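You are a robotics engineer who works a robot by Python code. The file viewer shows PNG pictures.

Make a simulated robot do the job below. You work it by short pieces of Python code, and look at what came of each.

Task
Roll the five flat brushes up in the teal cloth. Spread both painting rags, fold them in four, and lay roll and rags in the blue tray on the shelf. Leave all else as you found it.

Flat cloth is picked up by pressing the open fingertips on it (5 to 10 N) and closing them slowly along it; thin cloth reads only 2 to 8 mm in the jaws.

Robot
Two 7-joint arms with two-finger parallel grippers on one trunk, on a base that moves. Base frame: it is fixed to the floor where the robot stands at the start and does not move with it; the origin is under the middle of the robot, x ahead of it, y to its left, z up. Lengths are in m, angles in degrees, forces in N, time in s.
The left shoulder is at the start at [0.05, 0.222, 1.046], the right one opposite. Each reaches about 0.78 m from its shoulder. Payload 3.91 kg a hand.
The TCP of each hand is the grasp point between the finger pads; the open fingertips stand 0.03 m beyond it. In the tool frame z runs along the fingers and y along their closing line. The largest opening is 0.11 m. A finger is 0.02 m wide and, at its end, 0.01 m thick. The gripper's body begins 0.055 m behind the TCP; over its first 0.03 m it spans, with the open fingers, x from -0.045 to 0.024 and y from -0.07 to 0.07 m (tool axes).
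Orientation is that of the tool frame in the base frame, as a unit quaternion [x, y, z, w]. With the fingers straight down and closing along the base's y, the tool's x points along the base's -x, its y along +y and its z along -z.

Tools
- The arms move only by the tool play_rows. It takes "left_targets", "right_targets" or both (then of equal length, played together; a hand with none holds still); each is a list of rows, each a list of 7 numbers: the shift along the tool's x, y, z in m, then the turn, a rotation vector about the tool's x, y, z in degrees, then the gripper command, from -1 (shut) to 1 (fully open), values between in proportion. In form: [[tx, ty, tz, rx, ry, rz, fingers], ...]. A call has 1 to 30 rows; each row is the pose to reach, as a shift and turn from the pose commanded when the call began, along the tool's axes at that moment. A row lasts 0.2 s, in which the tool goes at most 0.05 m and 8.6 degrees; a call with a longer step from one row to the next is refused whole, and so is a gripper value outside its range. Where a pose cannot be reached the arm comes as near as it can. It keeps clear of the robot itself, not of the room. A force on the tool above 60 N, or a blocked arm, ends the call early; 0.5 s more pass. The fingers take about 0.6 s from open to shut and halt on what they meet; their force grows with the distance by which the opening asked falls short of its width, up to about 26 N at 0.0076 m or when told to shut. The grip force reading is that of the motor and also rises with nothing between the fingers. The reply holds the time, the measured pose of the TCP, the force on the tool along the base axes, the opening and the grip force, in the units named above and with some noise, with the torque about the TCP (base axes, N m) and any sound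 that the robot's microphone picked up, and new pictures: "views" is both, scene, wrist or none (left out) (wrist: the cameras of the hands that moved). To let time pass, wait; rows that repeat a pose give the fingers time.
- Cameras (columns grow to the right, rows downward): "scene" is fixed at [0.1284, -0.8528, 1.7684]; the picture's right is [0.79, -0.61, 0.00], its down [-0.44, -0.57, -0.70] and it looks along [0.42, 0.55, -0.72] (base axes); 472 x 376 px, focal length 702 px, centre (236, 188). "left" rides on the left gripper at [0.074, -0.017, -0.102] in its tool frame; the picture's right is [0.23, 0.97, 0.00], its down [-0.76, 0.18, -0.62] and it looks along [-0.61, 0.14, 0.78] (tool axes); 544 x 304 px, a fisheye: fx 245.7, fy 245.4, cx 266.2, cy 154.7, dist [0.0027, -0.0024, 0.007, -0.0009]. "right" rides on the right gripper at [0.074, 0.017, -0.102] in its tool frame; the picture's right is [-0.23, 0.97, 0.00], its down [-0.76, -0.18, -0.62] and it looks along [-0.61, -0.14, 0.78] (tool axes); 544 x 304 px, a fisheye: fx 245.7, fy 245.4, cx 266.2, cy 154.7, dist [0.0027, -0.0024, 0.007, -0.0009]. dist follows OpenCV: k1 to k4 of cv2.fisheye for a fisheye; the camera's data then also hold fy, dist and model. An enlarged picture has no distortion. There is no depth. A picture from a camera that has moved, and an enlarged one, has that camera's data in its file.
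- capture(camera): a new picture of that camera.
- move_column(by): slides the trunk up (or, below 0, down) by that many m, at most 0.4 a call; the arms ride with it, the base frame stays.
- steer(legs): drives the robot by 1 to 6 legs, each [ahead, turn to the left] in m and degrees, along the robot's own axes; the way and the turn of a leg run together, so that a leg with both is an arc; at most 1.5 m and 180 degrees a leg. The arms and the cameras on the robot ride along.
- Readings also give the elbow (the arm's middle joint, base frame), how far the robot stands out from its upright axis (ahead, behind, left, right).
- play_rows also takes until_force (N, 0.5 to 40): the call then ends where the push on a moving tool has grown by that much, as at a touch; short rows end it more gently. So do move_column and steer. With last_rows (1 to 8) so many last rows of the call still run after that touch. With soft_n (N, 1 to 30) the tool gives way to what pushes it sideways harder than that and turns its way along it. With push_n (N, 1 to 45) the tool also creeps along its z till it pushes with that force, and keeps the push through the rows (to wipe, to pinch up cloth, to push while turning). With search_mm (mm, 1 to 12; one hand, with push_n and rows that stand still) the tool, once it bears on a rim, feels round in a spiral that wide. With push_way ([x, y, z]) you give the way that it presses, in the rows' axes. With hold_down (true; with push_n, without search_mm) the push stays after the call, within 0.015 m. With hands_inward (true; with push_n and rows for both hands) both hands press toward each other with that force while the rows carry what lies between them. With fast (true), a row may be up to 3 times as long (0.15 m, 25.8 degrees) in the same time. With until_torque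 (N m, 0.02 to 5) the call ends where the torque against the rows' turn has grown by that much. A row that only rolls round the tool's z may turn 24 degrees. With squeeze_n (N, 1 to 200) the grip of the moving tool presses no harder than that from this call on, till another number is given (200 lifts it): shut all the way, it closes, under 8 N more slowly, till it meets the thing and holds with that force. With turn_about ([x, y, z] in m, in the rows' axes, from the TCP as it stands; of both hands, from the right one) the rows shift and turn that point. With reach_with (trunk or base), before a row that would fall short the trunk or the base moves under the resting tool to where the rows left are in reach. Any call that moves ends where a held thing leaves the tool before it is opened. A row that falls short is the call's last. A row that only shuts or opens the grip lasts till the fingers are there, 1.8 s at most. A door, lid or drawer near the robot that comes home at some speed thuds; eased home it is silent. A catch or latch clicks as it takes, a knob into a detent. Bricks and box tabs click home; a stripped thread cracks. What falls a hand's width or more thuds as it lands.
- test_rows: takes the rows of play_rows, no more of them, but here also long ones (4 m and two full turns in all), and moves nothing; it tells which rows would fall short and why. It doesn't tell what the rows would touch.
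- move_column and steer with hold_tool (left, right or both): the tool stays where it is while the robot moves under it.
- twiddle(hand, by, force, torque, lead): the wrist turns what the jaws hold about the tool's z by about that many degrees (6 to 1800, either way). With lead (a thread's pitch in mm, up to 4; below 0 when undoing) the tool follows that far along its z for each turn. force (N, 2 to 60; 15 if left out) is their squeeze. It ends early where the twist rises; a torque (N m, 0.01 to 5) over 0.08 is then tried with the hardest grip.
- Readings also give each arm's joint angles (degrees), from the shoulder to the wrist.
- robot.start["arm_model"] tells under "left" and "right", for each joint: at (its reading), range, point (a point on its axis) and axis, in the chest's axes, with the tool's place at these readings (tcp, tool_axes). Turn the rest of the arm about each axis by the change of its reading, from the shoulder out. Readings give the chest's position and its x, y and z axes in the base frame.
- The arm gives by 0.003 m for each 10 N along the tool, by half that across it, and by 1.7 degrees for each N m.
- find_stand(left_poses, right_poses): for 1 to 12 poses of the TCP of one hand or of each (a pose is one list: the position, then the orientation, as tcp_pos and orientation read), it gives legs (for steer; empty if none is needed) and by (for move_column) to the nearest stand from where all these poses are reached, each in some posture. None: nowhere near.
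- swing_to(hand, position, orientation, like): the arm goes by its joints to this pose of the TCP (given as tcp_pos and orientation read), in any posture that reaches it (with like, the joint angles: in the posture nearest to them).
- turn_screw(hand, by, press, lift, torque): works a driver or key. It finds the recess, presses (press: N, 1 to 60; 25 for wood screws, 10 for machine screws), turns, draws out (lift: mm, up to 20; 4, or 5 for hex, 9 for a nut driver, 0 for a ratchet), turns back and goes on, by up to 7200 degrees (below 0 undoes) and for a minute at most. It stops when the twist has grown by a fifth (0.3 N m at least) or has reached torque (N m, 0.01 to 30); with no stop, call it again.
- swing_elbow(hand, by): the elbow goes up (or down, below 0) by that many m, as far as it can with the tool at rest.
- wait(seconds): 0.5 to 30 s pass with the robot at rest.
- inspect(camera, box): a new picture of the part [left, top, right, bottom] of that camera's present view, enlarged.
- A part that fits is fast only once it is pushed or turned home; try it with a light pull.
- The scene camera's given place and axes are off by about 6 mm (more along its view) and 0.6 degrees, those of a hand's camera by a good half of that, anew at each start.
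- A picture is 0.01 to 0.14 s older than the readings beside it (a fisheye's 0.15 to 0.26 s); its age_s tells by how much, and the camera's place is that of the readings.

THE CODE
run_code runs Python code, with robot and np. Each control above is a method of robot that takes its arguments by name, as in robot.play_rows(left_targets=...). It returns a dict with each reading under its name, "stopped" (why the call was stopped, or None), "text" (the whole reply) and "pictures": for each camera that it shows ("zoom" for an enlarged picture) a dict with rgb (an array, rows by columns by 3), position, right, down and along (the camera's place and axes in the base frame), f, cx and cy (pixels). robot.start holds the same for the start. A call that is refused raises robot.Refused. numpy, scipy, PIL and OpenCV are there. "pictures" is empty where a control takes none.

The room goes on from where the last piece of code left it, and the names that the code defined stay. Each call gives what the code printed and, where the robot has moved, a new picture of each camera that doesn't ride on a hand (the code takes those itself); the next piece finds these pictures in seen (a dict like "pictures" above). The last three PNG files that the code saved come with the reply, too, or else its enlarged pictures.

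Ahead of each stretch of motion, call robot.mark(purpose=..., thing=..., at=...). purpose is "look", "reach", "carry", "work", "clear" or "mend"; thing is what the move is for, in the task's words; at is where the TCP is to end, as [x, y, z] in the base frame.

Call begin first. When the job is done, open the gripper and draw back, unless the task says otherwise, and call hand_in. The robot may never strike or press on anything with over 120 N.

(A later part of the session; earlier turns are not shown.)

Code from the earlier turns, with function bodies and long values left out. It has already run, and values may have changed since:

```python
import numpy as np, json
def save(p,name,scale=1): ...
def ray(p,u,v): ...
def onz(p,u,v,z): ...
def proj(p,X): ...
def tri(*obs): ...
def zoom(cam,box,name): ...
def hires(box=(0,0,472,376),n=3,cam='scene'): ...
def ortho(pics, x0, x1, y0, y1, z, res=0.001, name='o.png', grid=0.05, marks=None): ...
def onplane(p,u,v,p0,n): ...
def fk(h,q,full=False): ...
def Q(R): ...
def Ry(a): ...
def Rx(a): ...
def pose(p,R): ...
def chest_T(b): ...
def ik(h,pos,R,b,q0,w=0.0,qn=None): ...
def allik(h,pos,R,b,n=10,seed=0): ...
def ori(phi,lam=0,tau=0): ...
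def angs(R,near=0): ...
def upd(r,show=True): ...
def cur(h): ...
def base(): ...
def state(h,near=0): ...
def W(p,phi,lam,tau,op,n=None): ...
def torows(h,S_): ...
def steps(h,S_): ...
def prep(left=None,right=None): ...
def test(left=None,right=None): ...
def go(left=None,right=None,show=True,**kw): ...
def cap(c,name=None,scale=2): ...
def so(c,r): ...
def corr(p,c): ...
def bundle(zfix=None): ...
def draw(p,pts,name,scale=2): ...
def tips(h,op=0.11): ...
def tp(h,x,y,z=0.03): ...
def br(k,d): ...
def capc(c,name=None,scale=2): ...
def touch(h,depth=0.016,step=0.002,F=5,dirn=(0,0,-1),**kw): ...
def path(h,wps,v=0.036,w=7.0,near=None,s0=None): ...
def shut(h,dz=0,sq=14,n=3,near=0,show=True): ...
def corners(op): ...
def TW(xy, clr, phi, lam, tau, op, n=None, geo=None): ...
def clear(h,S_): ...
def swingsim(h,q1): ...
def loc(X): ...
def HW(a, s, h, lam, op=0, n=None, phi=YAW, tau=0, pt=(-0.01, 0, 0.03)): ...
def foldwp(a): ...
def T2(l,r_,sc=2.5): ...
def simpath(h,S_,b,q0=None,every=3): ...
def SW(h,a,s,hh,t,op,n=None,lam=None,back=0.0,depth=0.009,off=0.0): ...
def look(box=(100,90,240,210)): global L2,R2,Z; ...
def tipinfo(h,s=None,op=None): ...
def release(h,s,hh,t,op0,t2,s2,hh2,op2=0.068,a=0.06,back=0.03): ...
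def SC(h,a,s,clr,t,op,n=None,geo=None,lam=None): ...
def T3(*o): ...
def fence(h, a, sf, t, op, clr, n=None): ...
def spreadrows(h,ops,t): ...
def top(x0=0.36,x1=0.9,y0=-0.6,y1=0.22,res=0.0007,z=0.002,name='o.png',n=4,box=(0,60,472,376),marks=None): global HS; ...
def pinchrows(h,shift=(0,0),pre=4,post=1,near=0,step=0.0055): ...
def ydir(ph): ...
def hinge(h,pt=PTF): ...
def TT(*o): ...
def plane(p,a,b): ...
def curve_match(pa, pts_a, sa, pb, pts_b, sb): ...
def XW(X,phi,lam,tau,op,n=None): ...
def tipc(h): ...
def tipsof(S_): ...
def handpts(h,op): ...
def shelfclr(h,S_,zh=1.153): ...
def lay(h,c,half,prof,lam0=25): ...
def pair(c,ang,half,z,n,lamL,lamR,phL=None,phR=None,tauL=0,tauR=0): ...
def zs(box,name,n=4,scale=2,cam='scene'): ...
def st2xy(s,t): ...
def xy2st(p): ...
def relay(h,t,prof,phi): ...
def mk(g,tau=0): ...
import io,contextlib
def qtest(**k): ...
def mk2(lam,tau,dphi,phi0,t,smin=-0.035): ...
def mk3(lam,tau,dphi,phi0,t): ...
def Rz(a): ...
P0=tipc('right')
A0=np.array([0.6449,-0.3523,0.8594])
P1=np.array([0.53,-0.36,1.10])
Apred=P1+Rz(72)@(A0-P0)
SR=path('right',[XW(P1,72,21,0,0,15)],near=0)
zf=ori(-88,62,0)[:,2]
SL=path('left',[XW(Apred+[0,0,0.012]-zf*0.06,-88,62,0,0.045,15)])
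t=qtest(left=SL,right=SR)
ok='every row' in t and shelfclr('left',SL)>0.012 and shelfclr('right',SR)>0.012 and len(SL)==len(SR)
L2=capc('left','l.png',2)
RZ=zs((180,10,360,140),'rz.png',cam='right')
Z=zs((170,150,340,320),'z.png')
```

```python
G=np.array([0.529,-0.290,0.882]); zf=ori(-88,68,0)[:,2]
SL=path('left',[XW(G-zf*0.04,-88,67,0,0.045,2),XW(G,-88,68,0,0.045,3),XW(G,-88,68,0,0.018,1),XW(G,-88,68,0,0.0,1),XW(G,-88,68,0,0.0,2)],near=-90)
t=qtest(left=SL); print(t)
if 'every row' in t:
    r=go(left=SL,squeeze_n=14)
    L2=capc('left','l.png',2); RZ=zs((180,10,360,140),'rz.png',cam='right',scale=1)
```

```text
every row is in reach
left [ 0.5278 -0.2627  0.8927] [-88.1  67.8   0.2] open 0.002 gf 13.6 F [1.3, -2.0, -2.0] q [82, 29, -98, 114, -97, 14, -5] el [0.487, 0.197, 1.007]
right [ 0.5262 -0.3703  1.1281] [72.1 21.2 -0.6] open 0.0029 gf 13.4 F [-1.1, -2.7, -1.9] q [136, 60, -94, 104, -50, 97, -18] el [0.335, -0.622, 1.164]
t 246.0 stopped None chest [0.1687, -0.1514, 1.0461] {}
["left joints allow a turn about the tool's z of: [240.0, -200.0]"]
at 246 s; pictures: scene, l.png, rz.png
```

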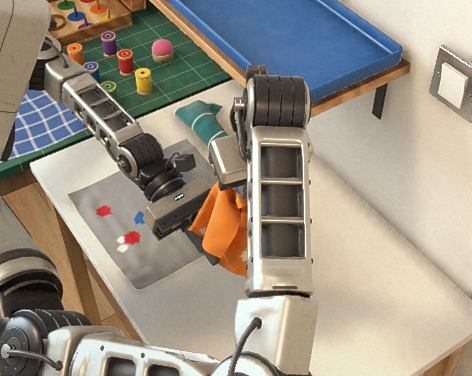

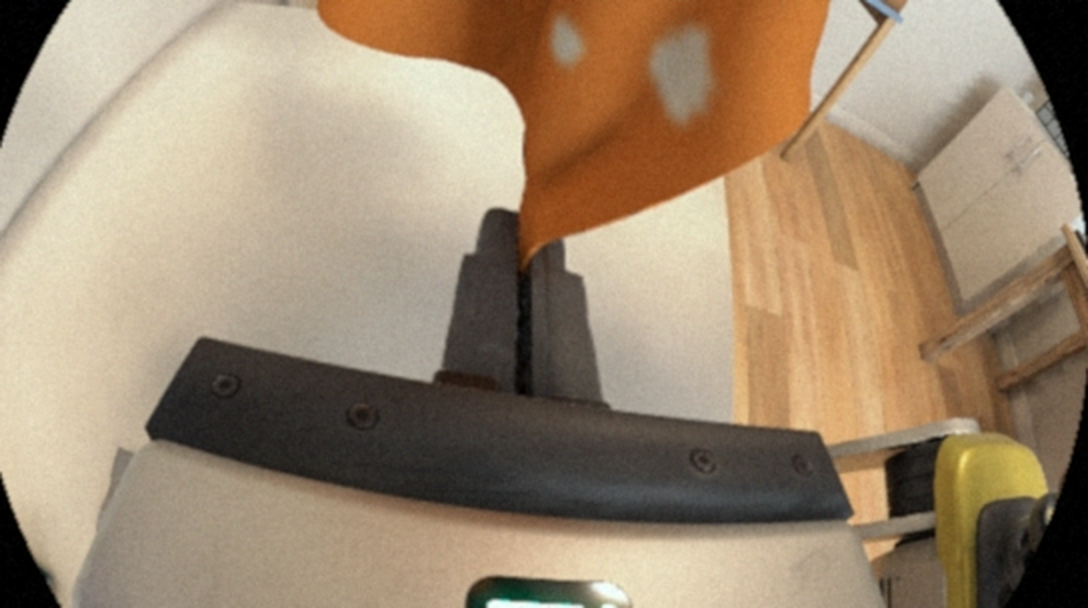

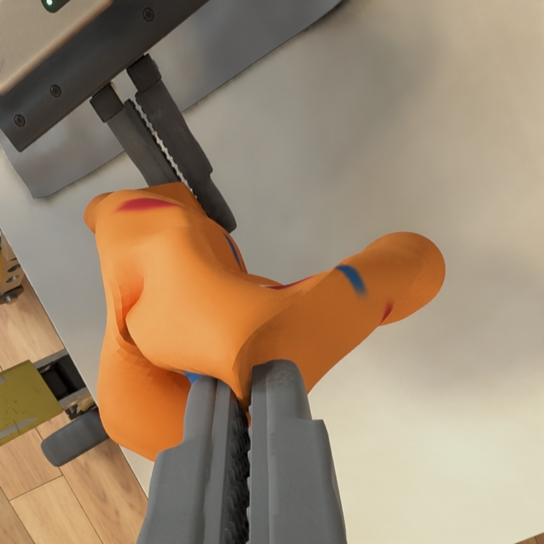

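```python
wl=[XW((0.53,-0.265,1.00),-88,60,0,0,4),XW((0.53,-0.275,1.12),-88,50,0,0,4),XW((0.53,-0.29,1.16),-88,45,0,0,2),XW((0.53,-0.295,1.18),-88,43,0,0,2),XW((0.53,-0.295,1.18),-88,43,0,0,2)]
wr=[XW((0.53,-0.43,1.08),80,40,0,0,4),XW((0.53,-0.435,1.02),88,58,0,0,4),XW((0.53,-0.425,1.0),90,65,0,0,2),XW((0.53,-0.44,0.985),90,68,0,0.045,2),XW((0.53,-0.475,0.965),90,70,0,0.045,2)]
SL=path('left',wl,near=-90); SR=path('right',wr,near=72)
print([round(float(np.linalg.norm(a[:3]+ori(*a[3:6])[:,2]*0.03-b[:3]-ori(*b[3:6])[:,2]*0.03)),3) for a,b in zip(SL,SR)])
t=qtest(left=SL,right=SR); print(t)
ok='every row' in t and shelfclr('left',SL)>0.012 and shelfclr('right',SR)>0.012 and len(SL)==len(SR)
if ok:
    robot.mark(purpose='work',thing='orange painting rag, hung from one corner',at=[float(v) for v in SL[-1][:3]])
    r=go(left=SL,right=SR)
```

```text
[0.215, 0.203, 0.194, 0.183, 0.171, 0.167, 0.175, 0.189, 0.199, 0.209, 0.226, 0.243, 0.259, 0.28]
every row is in reach
left hand-shelf 0.068
right hand-shelf 0.129
left [ 0.5298 -0.2741  1.2022] [-88.   43.1  -0.1] open 0.002 gf 12.8 F [1.0, -3.0, -3.4] q [123, 11, -74, 79, -54, 72, -7] el [0.465, 0.106, 1.211]
right [ 0.5283 -0.5034  0.975 ] [89.8 69.6  0.3] open 0.0448 gf 0.0 F [0.6, -3.7, -1.8] q [102, 90, -104, 92, -20, 88, -90] el [0.24, -0.671, 1.046]
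t 249.3 stopped None chest [0.1686, -0.1513, 1.046] {}
["left joints allow a turn about the tool's z of: [170.0, -230.0]", "right joints allow a turn about the tool's z of: [260.0, -80.0]"]
at 249 s; pictures: scene
```

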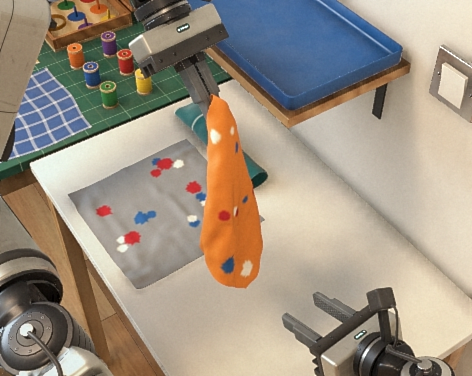

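```python
R2=capc('right','r.png',2); LZ=zs((180,10,360,140),'lz.png',cam='left'); Z=zs((170,100,370,320),'z.png')
```

```text
at 251 s; pictures: r.png, lz.png, z.png
```

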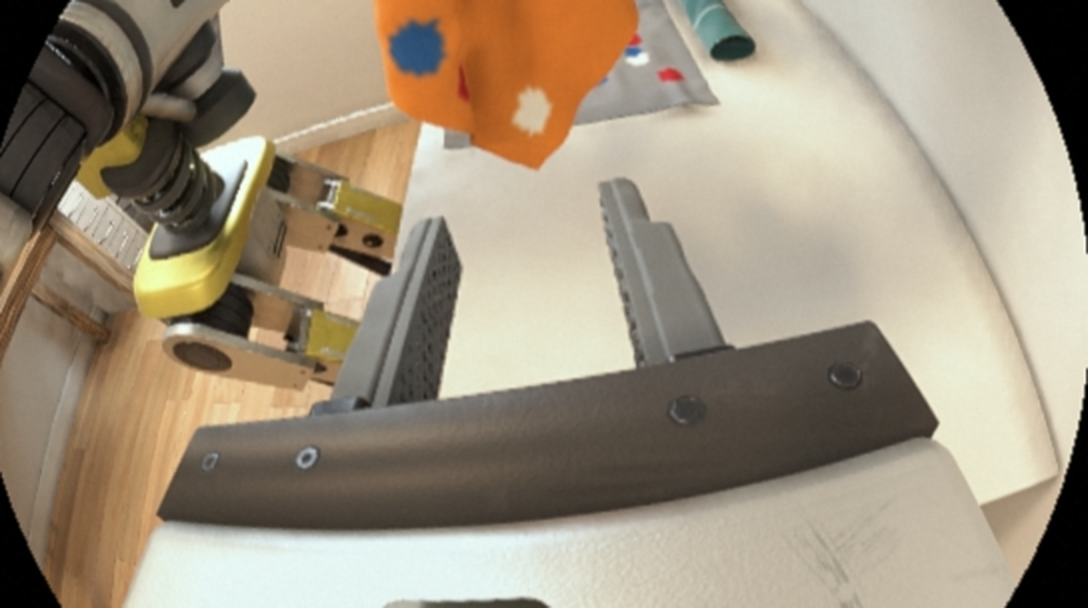

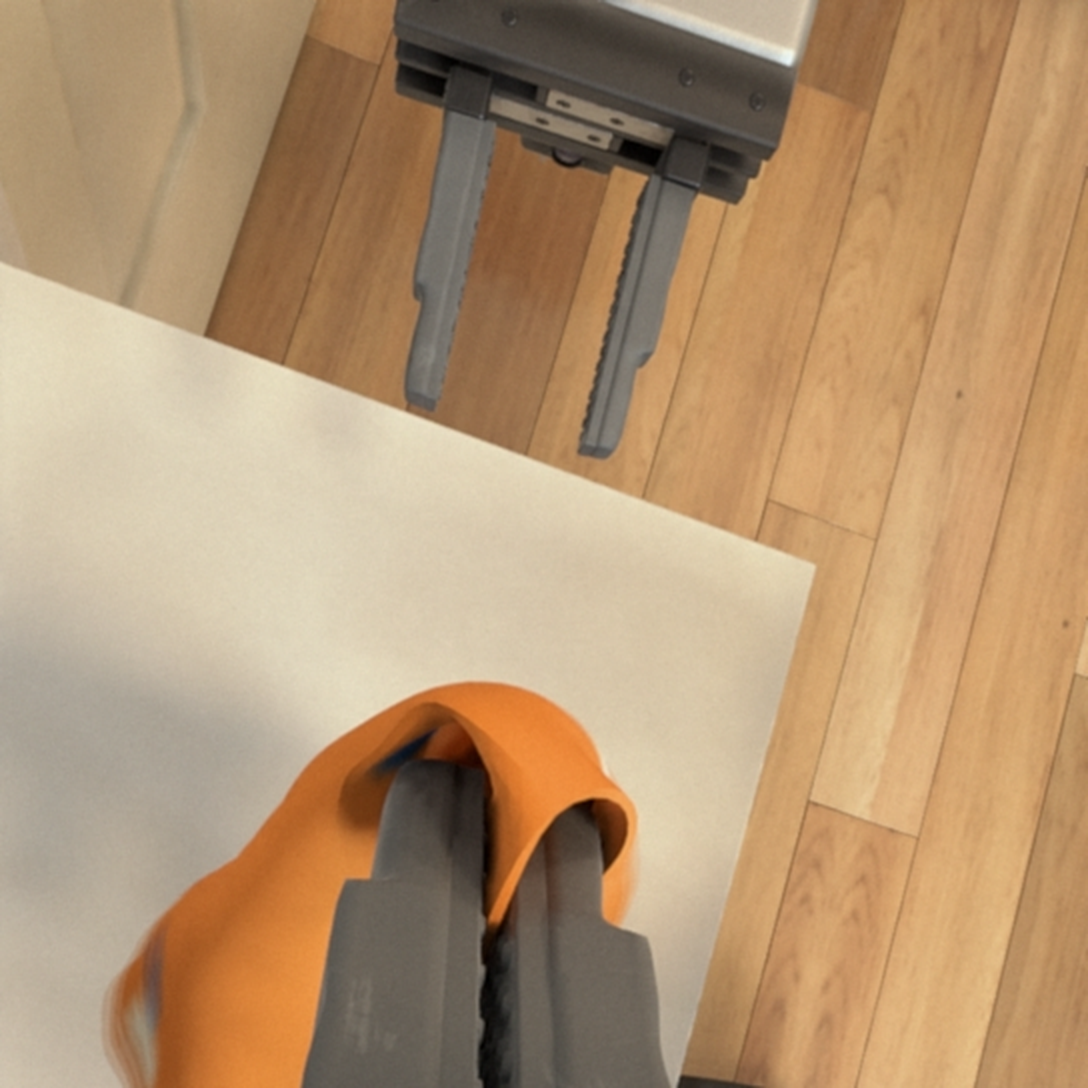

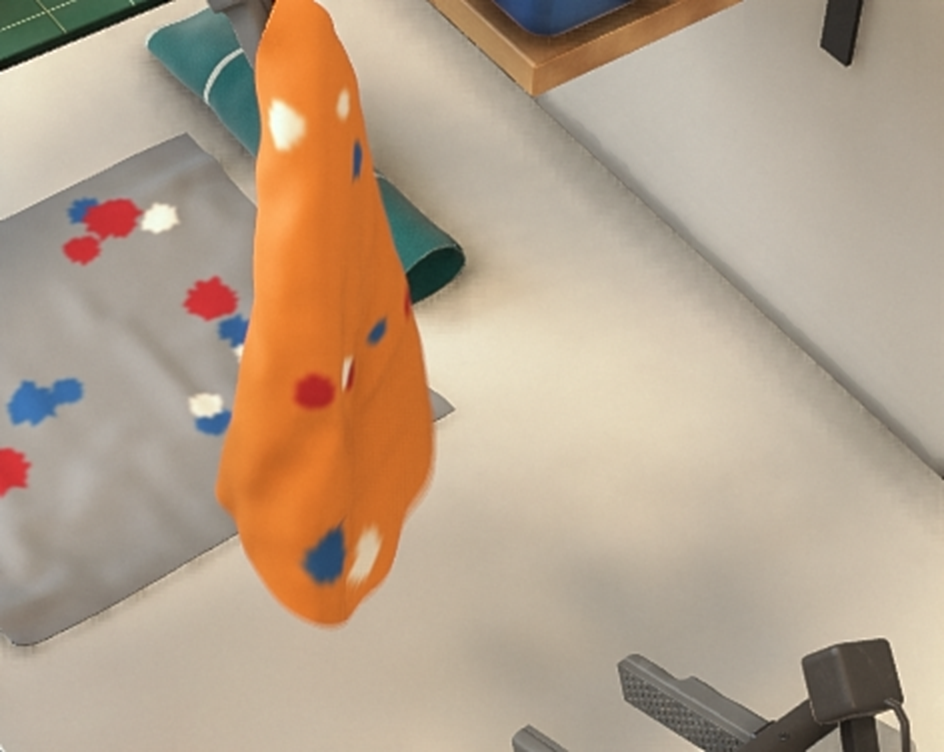

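```python
L2=capc('left','l.png',2); RZ=zs((170,0,330,100),'rz.png',cam='right'); Z=zs((170,160,300,300),'z.png')
```

```text
at 255 s; pictures: l.png, rz.png, z.png
```

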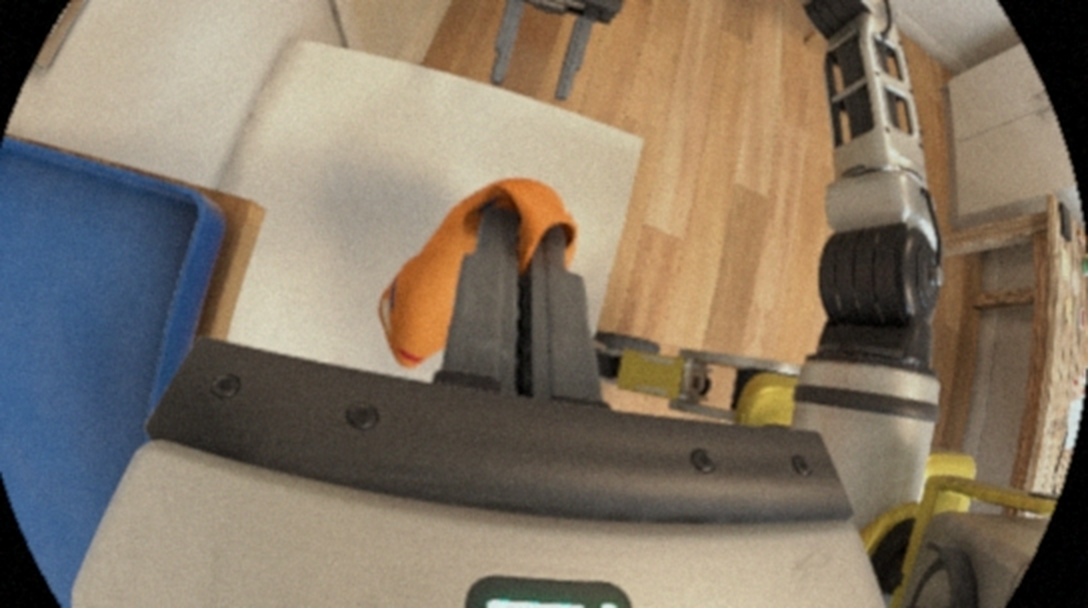

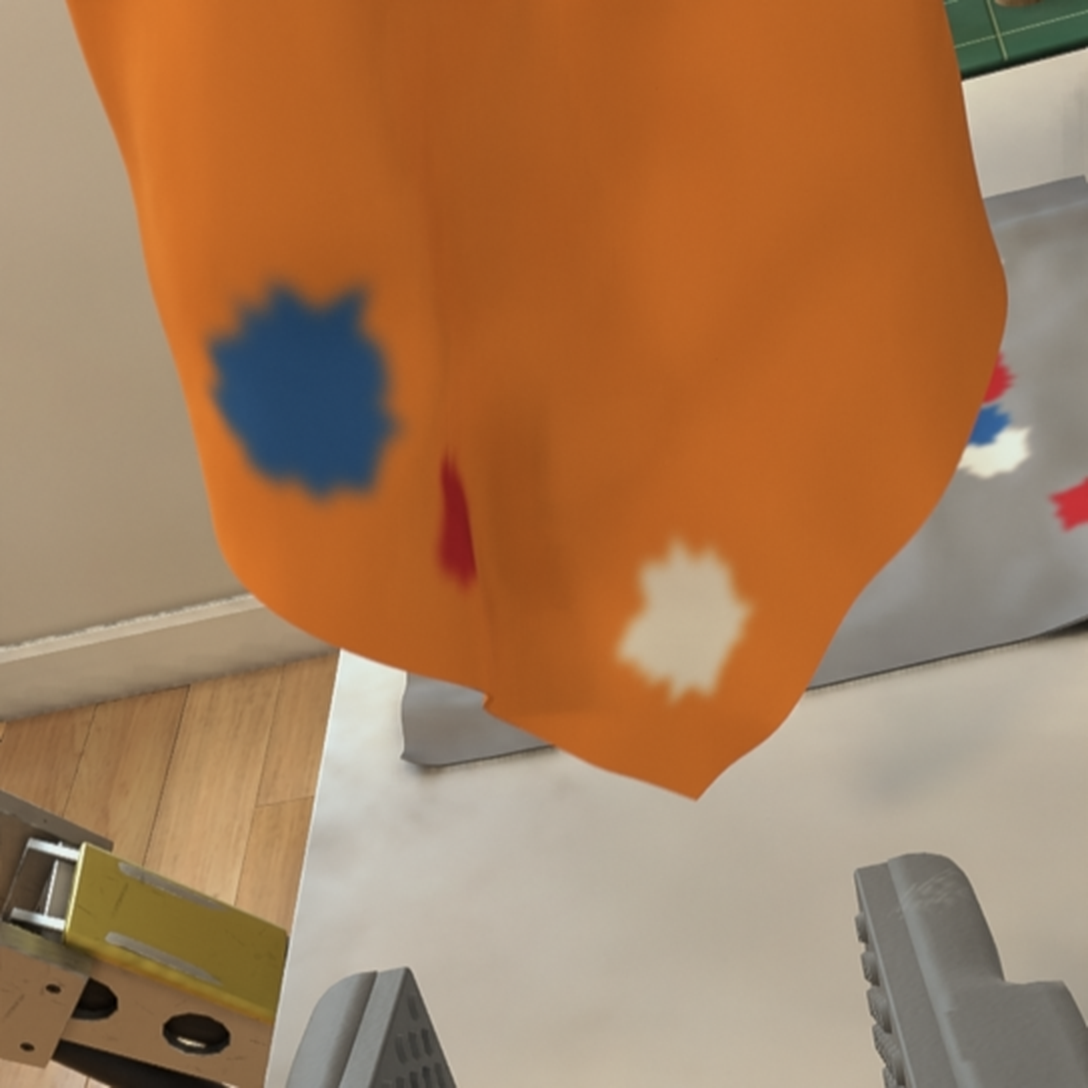

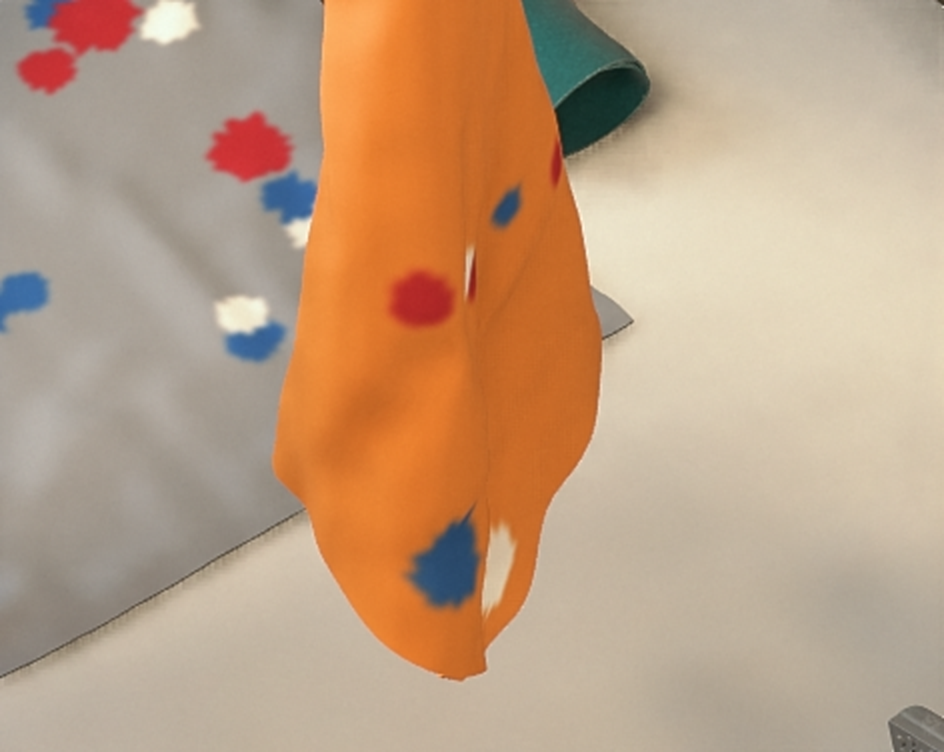

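```python
print(TT((RZ,697,799,2),(Z,462,680,2)))
for tp,phi,lam in [((0.51,-0.28,1.14),-55,0),((0.50,-0.27,1.13),-55,-5),((0.50,-0.27,1.13),-40,0),((0.50,-0.26,1.12),-50,-10),((0.52,-0.28,1.14),-45,10)]:
    SL=path('left',[XW(tp,phi,lam,0,0)],near=-90)
    print(tp,phi,lam,len(SL),qtest(left=SL)[:200])
```

```text
(array([ 0.5254, -0.3291,  0.8599]), [0.0021, 0.0021])
(0.51, -0.28, 1.14) -55 0 8 every row is in reach
(0.5, -0.27, 1.13) -55 -5 9 every row is in reach
(0.5, -0.27, 1.13) -40 0 10 every row is in reach
(0.5, -0.26, 1.12) -50 -10 10 every row is in reach
(0.52, -0.28, 1.14) -45 10 8 every row is in reach
at 255 s; pictures: scene
```

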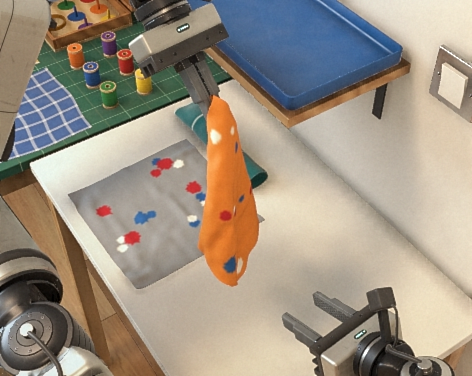

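```python
SL=path('left',[XW((0.50,-0.275,1.13),-40,0,0,0,12)],near=-90)
SR=path('right',[XW((0.49,-0.455,0.93),85,72,0,0.045,12)],near=90)
t=qtest(left=SL,right=SR); print(t)
if 'every row' in t and shelfclr('left',SL)>0.012:
    robot.mark(purpose='reach',thing='orange painting rag, second corner',at=[0.49,-0.33,0.90])
    r=go(left=SL,right=SR)
```

```text
every row is in reach
left hand-shelf 0.097
left [ 0.5003 -0.2755  1.1605] [-39.7  -0.3   0.1] open 0.002 gf 13.1 F [0.3, -0.1, -0.2] q [138, -14, -92, 53, -43, 106, 33] el [0.409, -0.02, 1.256]
right [ 0.4886 -0.483   0.9399] [85.2 72.1  0.3] open 0.0448 gf 0.0 F [0.2, -5.1, -1.2] q [103, 100, -110, 105, -21, 78, -92] el [0.187, -0.67, 1.03]
t 258.1 stopped None chest [0.1687, -0.1513, 1.0439] {}
["left joints allow a turn about the tool's z of: [210.0, -70.0]", "right joints allow a turn about the tool's z of: [270.0, -80.0]"]
at 258 s; pictures: scene
```

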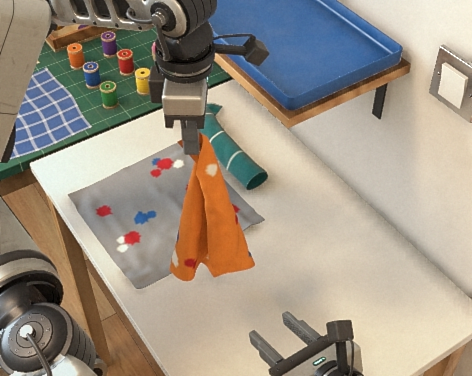

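```python
L2=capc('left','l.png',2); R2=capc('right','r.png',2); Z=zs((130,110,300,300),'z.png')
```

```text
at 260 s; pictures: l.png, r.png, z.png
```

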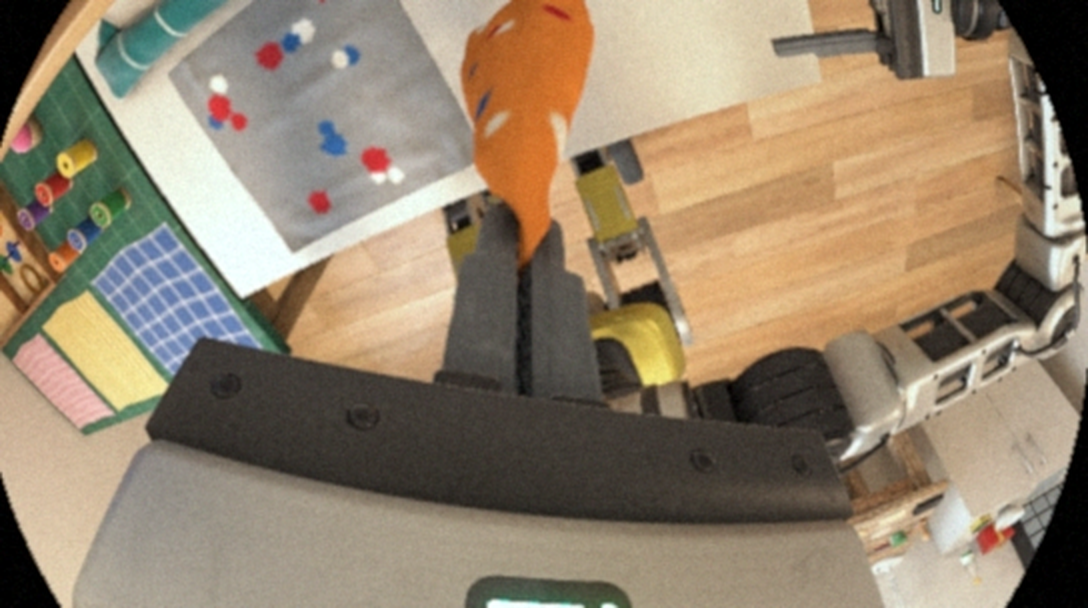

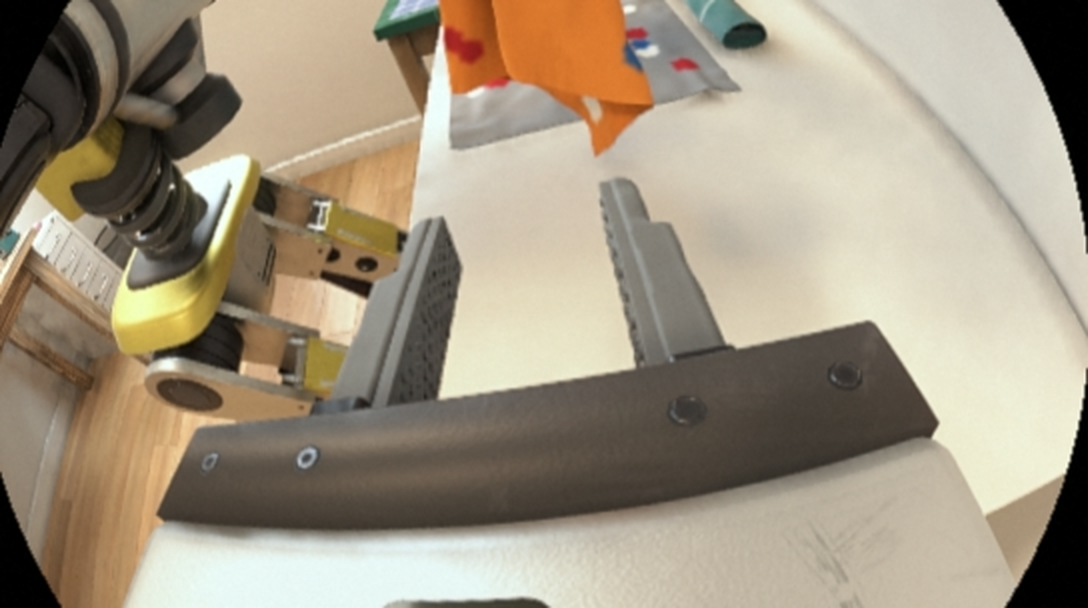

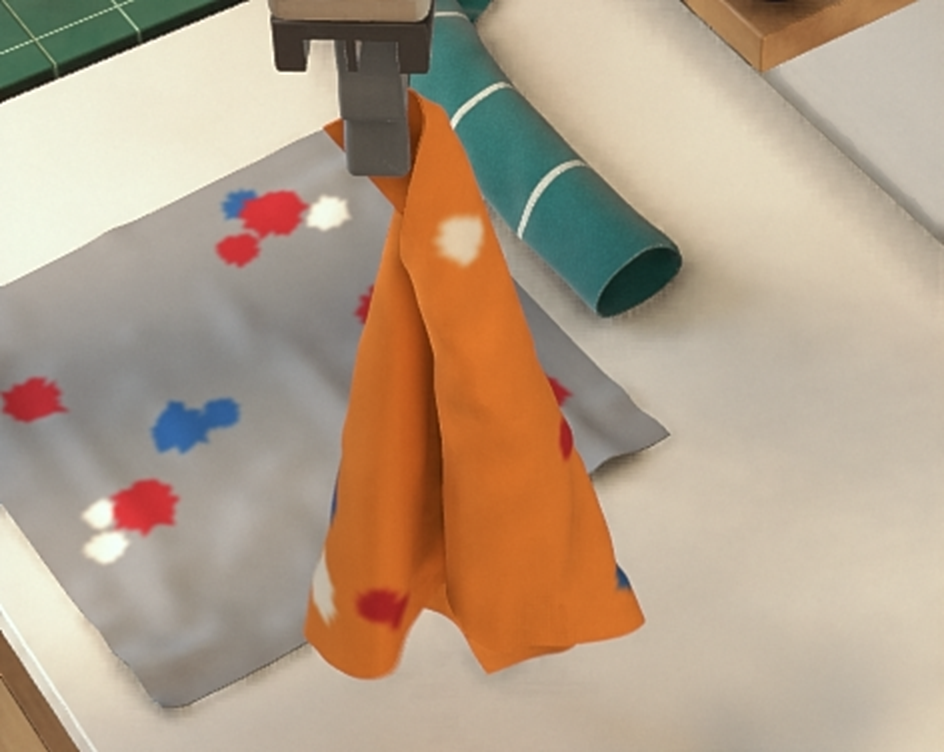

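```python
RZ=zs((215,0,335,85),'rz.png',cam='right'); Z=zs((190,225,270,290),'z.png')
```

```text
at 260 s; pictures: rz.png, z.png
```

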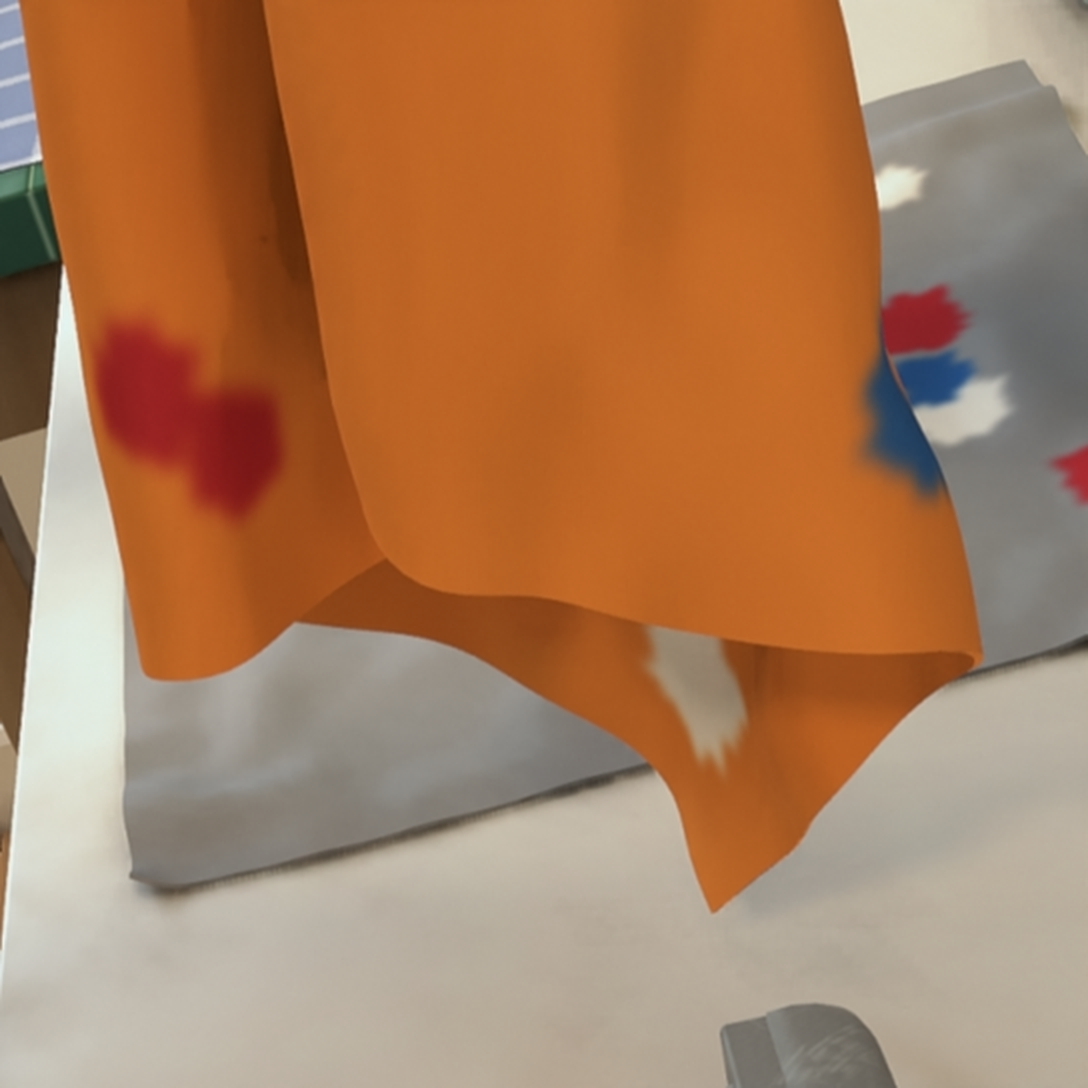

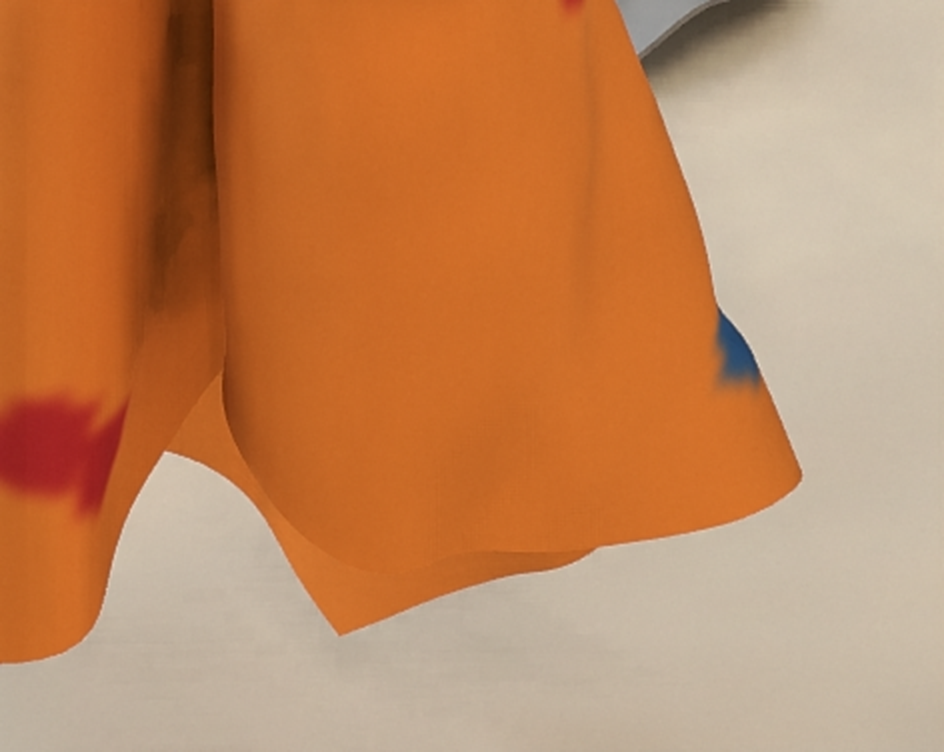

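```python
print(TT((RZ,714,912,2),(Z,339,635,2)),TT((RZ,982,657,2),(Z,802,475,2)))
curve_match(RZ,[(266,10),(290,150),(320,330),(345,440),(372,530),(390,560),(440,592),(540,598),(650,622),(800,650)],2,Z,[(214,0),(216,150),(222,300),(224,400),(245,465),(300,535),(360,570),(400,572),(480,552),(600,547),(720,522),(802,475)],2)
import cv2
def enh(p,name,box=None,scale=2,ch=0):
    im=p['rgb'].astype(float)
    g=im[...,0]*0.5+im[...,1]*0.5
    m=(im[...,0]>im[...,2]*2.0)
    lo,hi=np.percentile(g[m],[1,99])
    o=np.clip((g-lo)/(hi-lo),0,1)*255
    cv2.imwrite(name,cv2.resize(o.astype(np.uint8),None,fx=scale,fy=scale,interpolation=cv2.INTER_CUBIC))
RZ2=zs((235,15,285,60),'rz.png',cam='right',n=8); enh(RZ2,'e1.png')
Z2=zs((195,245,245,285),'z.png',n=8); enh(Z2,'e2.png')
```

```text
(array([ 0.5401, -0.2684,  0.7966]), [0.0001, 0.0001]) (array([ 0.5697, -0.3369,  0.8811]), [0.0003, 0.0003])
(266, 10) (array([ 0.5009, -0.3012,  0.96  ]), [0.0001, 0.0001]) [218. 193.]
(290, 150) (array([ 0.4999, -0.3867,  0.9764]), [0.0, 0.0]) [628. 541.]
(320, 330) (array([ 0.4976, -0.305 ,  0.9293]), [0.0, 0.0]) [223. 372.]
(345, 440) (array([ 0.497 , -0.3086,  0.9177]), [0.0, 0.0]) [239. 447.]
(372, 530) (array([ 0.4975, -0.3193,  0.9115]), [0.0, 0.0]) [292. 525.]
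(390, 560) (array([ 0.4988, -0.3312,  0.9136]), [0.0, 0.0]) [355. 567.]
(440, 592) (array([ 0.504 , -0.3102,  0.896 ]), [0.0, 0.0]) [294. 528.]
(540, 598) (array([ 0.5194, -0.274 ,  0.8697]), [0.0, 0.0]) [231. 423.]
(650, 622) (array([ 0.5279, -0.3366,  0.8992]), [0.0, 0.0]) [557. 549.]
(800, 650) (array([ 0.5771, -0.1882,  0.7908]), [0.0001, 0.0001]) [218. 204.]
at 260 s; pictures: e1.png, z.png, e2.png
```

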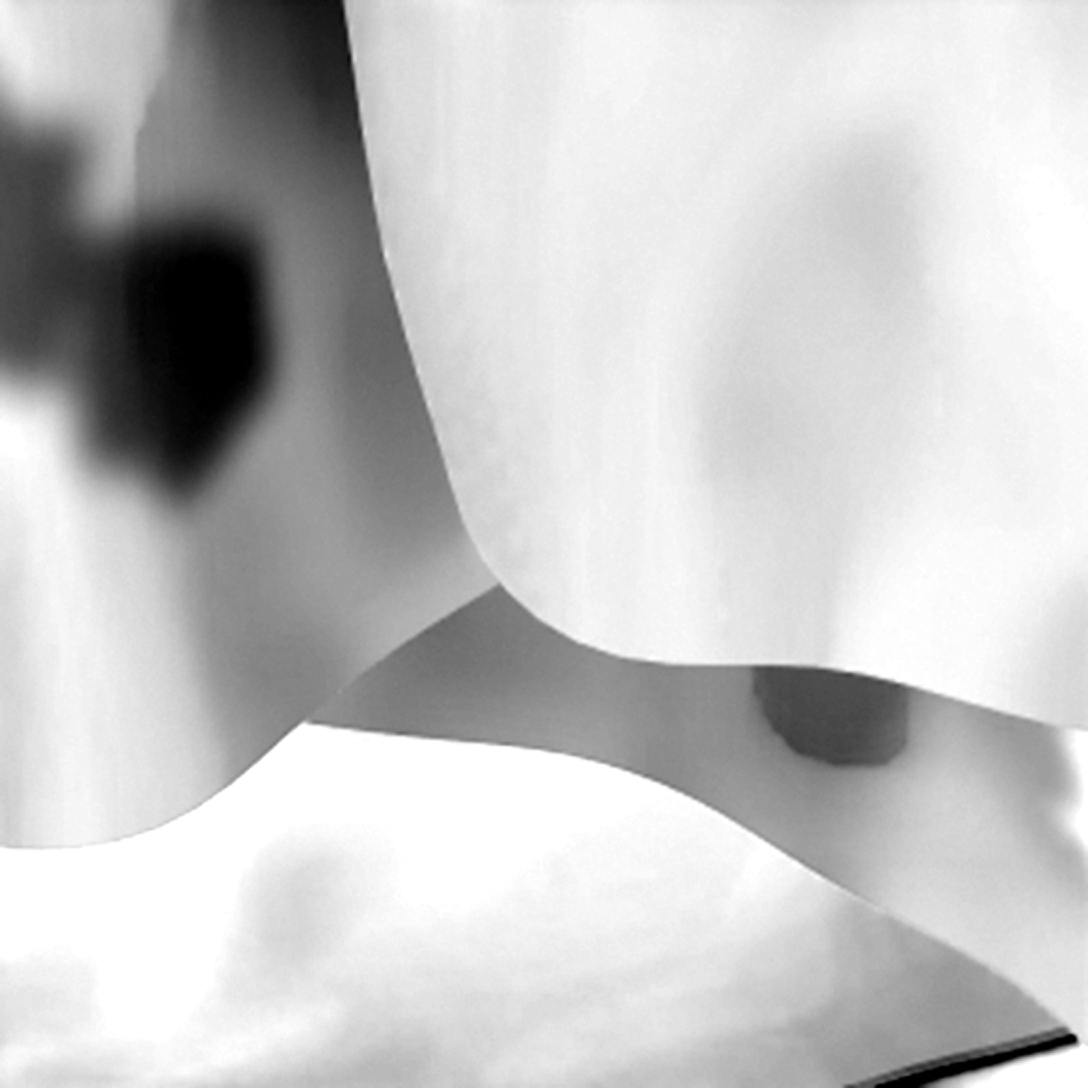

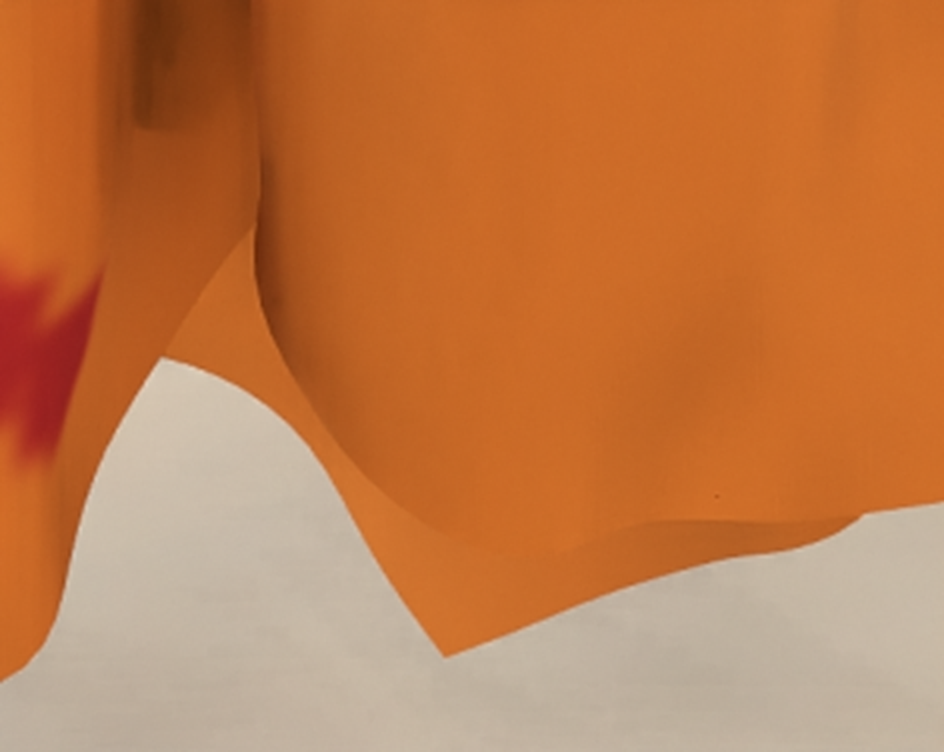

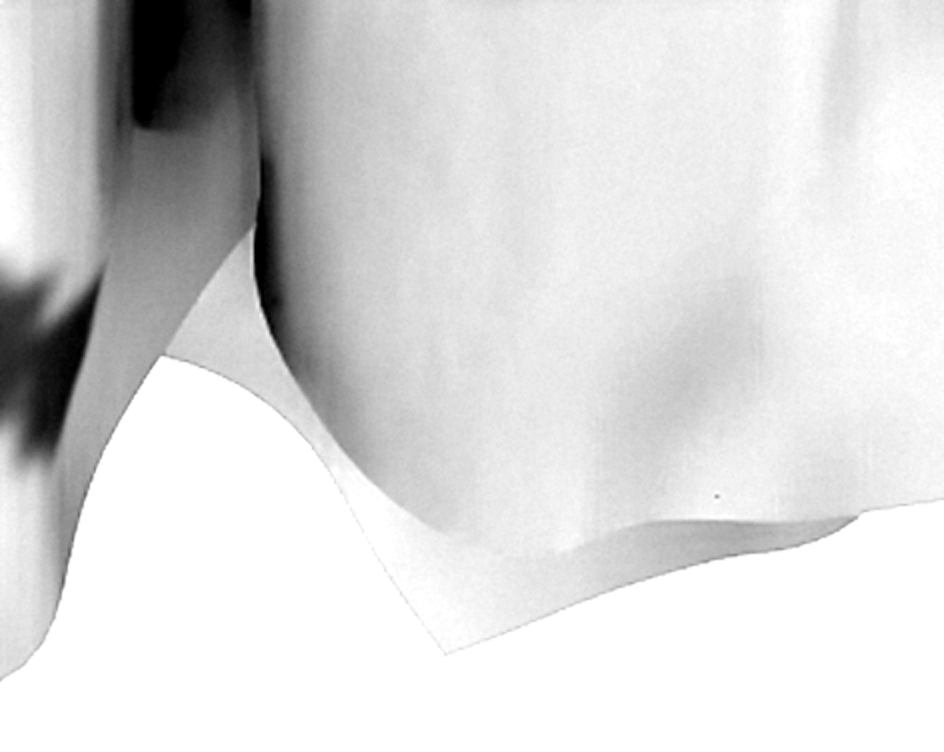

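```python
for tp,phi,lam in [((0.48,-0.30,1.13),55,-50),((0.48,-0.29,1.13),65,-55),((0.48,-0.29,1.13),45,-45),((0.48,-0.29,1.13),75,-60),((0.47,-0.28,1.13),50,-55),((0.49,-0.30,1.13),90,-60)]:
    for mid in (0.0,1.0):
        wp=[XW(tp,phi,lam,0,0)]
        if mid: wp=[XW((0.485,-0.275,1.13),(phi-40)/2,lam*0.3,0,0)]+wp
        SL=path('left',wp,near=-40)
        with contextlib.redirect_stdout(io.StringIO()): sc=shelfclr('left',SL)
        print(tp,phi,lam,mid,len(SL),round(sc,3),qtest(left=SL)[:260])
```

```text
(0.48, -0.3, 1.13) 55 -50 0.0 15 0.035 left hand would fall short: row 4, 5, 6, 7, 8, 9, 10, 11 (row 4: the arm would meet the robot's body; short by 0.001 m and 5.0 degrees; another posture of the arm reaches the last pose; with reach_with the robot looks for a place from which the rows are in rea
(0.48, -0.3, 1.13) 55 -50 1.0 17 0.053 every row is in reach
(0.48, -0.29, 1.13) 65 -55 0.0 17 0.036 left hand would fall short: row 5, 6 (row 5: the arm would meet the robot's body; short by 0.001 m and 4.0 degrees; another posture of the arm reaches the last pose; with reach_with the robot looks for a place from which the rows are in reach)
(0.48, -0.29, 1.13) 65 -55 1.0 18 0.059 every row is in reach
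(0.48, -0.29, 1.13) 45 -45 0.0 14 0.034 left hand would fall short: row 5, 6, 7, 8, 9, 10 (row 5: the arm would meet the robot's body; short by 0.001 m and 9.0 degrees; another posture of the arm reaches the last pose; with reach_with the robot looks for a place from which the rows are in reach)
(0.48, -0.29, 1.13) 45 -45 1.0 15 0.045 every row is in reach
(0.48, -0.29, 1.13) 75 -60 0.0 18 0.037 every row is in reach
(0.48, -0.29, 1.13) 75 -60 1.0 20 0.062 every row is in reach
(0.47, -0.28, 1.13) 50 -55 0.0 15 0.031 left hand would fall short: row 5, 6, 7, 8, 9 (row 5: the arm would meet the robot's body; short by 0.002 m and 9.0 degrees; another posture of the arm reaches the last pose; with reach_with the robot looks for a place from which the rows are in reach)
(0.47, -0.28, 1.13) 50 -55 1.0 16 0.045 every row is in reach
(0.49, -0.3, 1.13) 90 -60 0.0 20 0.041 every row is in reach
(0.49, -0.3, 1.13) 90 -60 1.0 21 0.07 every row is in reach
at 260 s; pictures: scene
```

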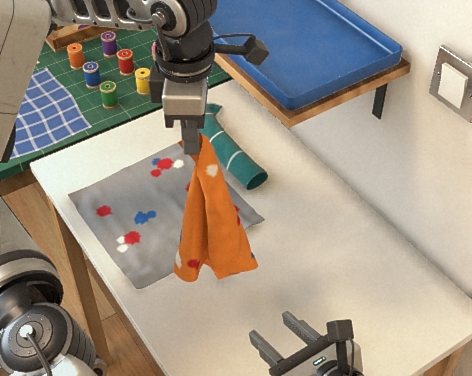

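```python
SL=path('left',[XW((0.485,-0.275,1.135),12.5,-16.5,0,0),XW((0.485,-0.295,1.135),65,-55,0,0)],near=-40)
t=qtest(left=SL); print(t)
if 'every row' in t and shelfclr('left',SL)>0.012:
    robot.mark(purpose='work',thing='orange painting rag, opened to free a second corner',at=[float(v) for v in SL[-1][:3]])
    r=go(left=SL)
```

```text
every row is in reach
left hand-shelf 0.060
left [ 0.4948 -0.2724  1.1512] [ 64.8 -55.   -0.1] open 0.002 gf 12.7 F [0.3, -2.4, -2.9] q [131, 16, -102, 87, -6, 57, 121] el [0.443, 0.131, 1.234]
right [ 0.4887 -0.4833  0.9399] [85.  72.2  0.3] open 0.0448 gf 0.1 F [-0.2, -5.0, -2.7] q [103, 100, -110, 105, -21, 78, -93] el [0.187, -0.67, 1.032]
t 263.7 stopped None chest [0.1687, -0.1515, 1.0459] {}
["left joints allow a turn about the tool's z of: [330.0, -90.0]"]
at 264 s; pictures: scene
```

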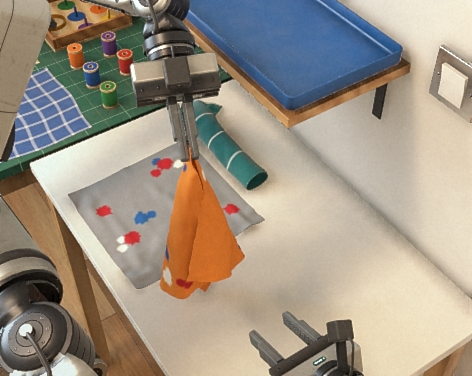

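```python
L2=capc('left','l.png',2); R2=capc('right','r.png',2); Z=zs((130,110,300,300),'z.png')
```

```text
at 265 s; pictures: l.png, r.png, z.png
```

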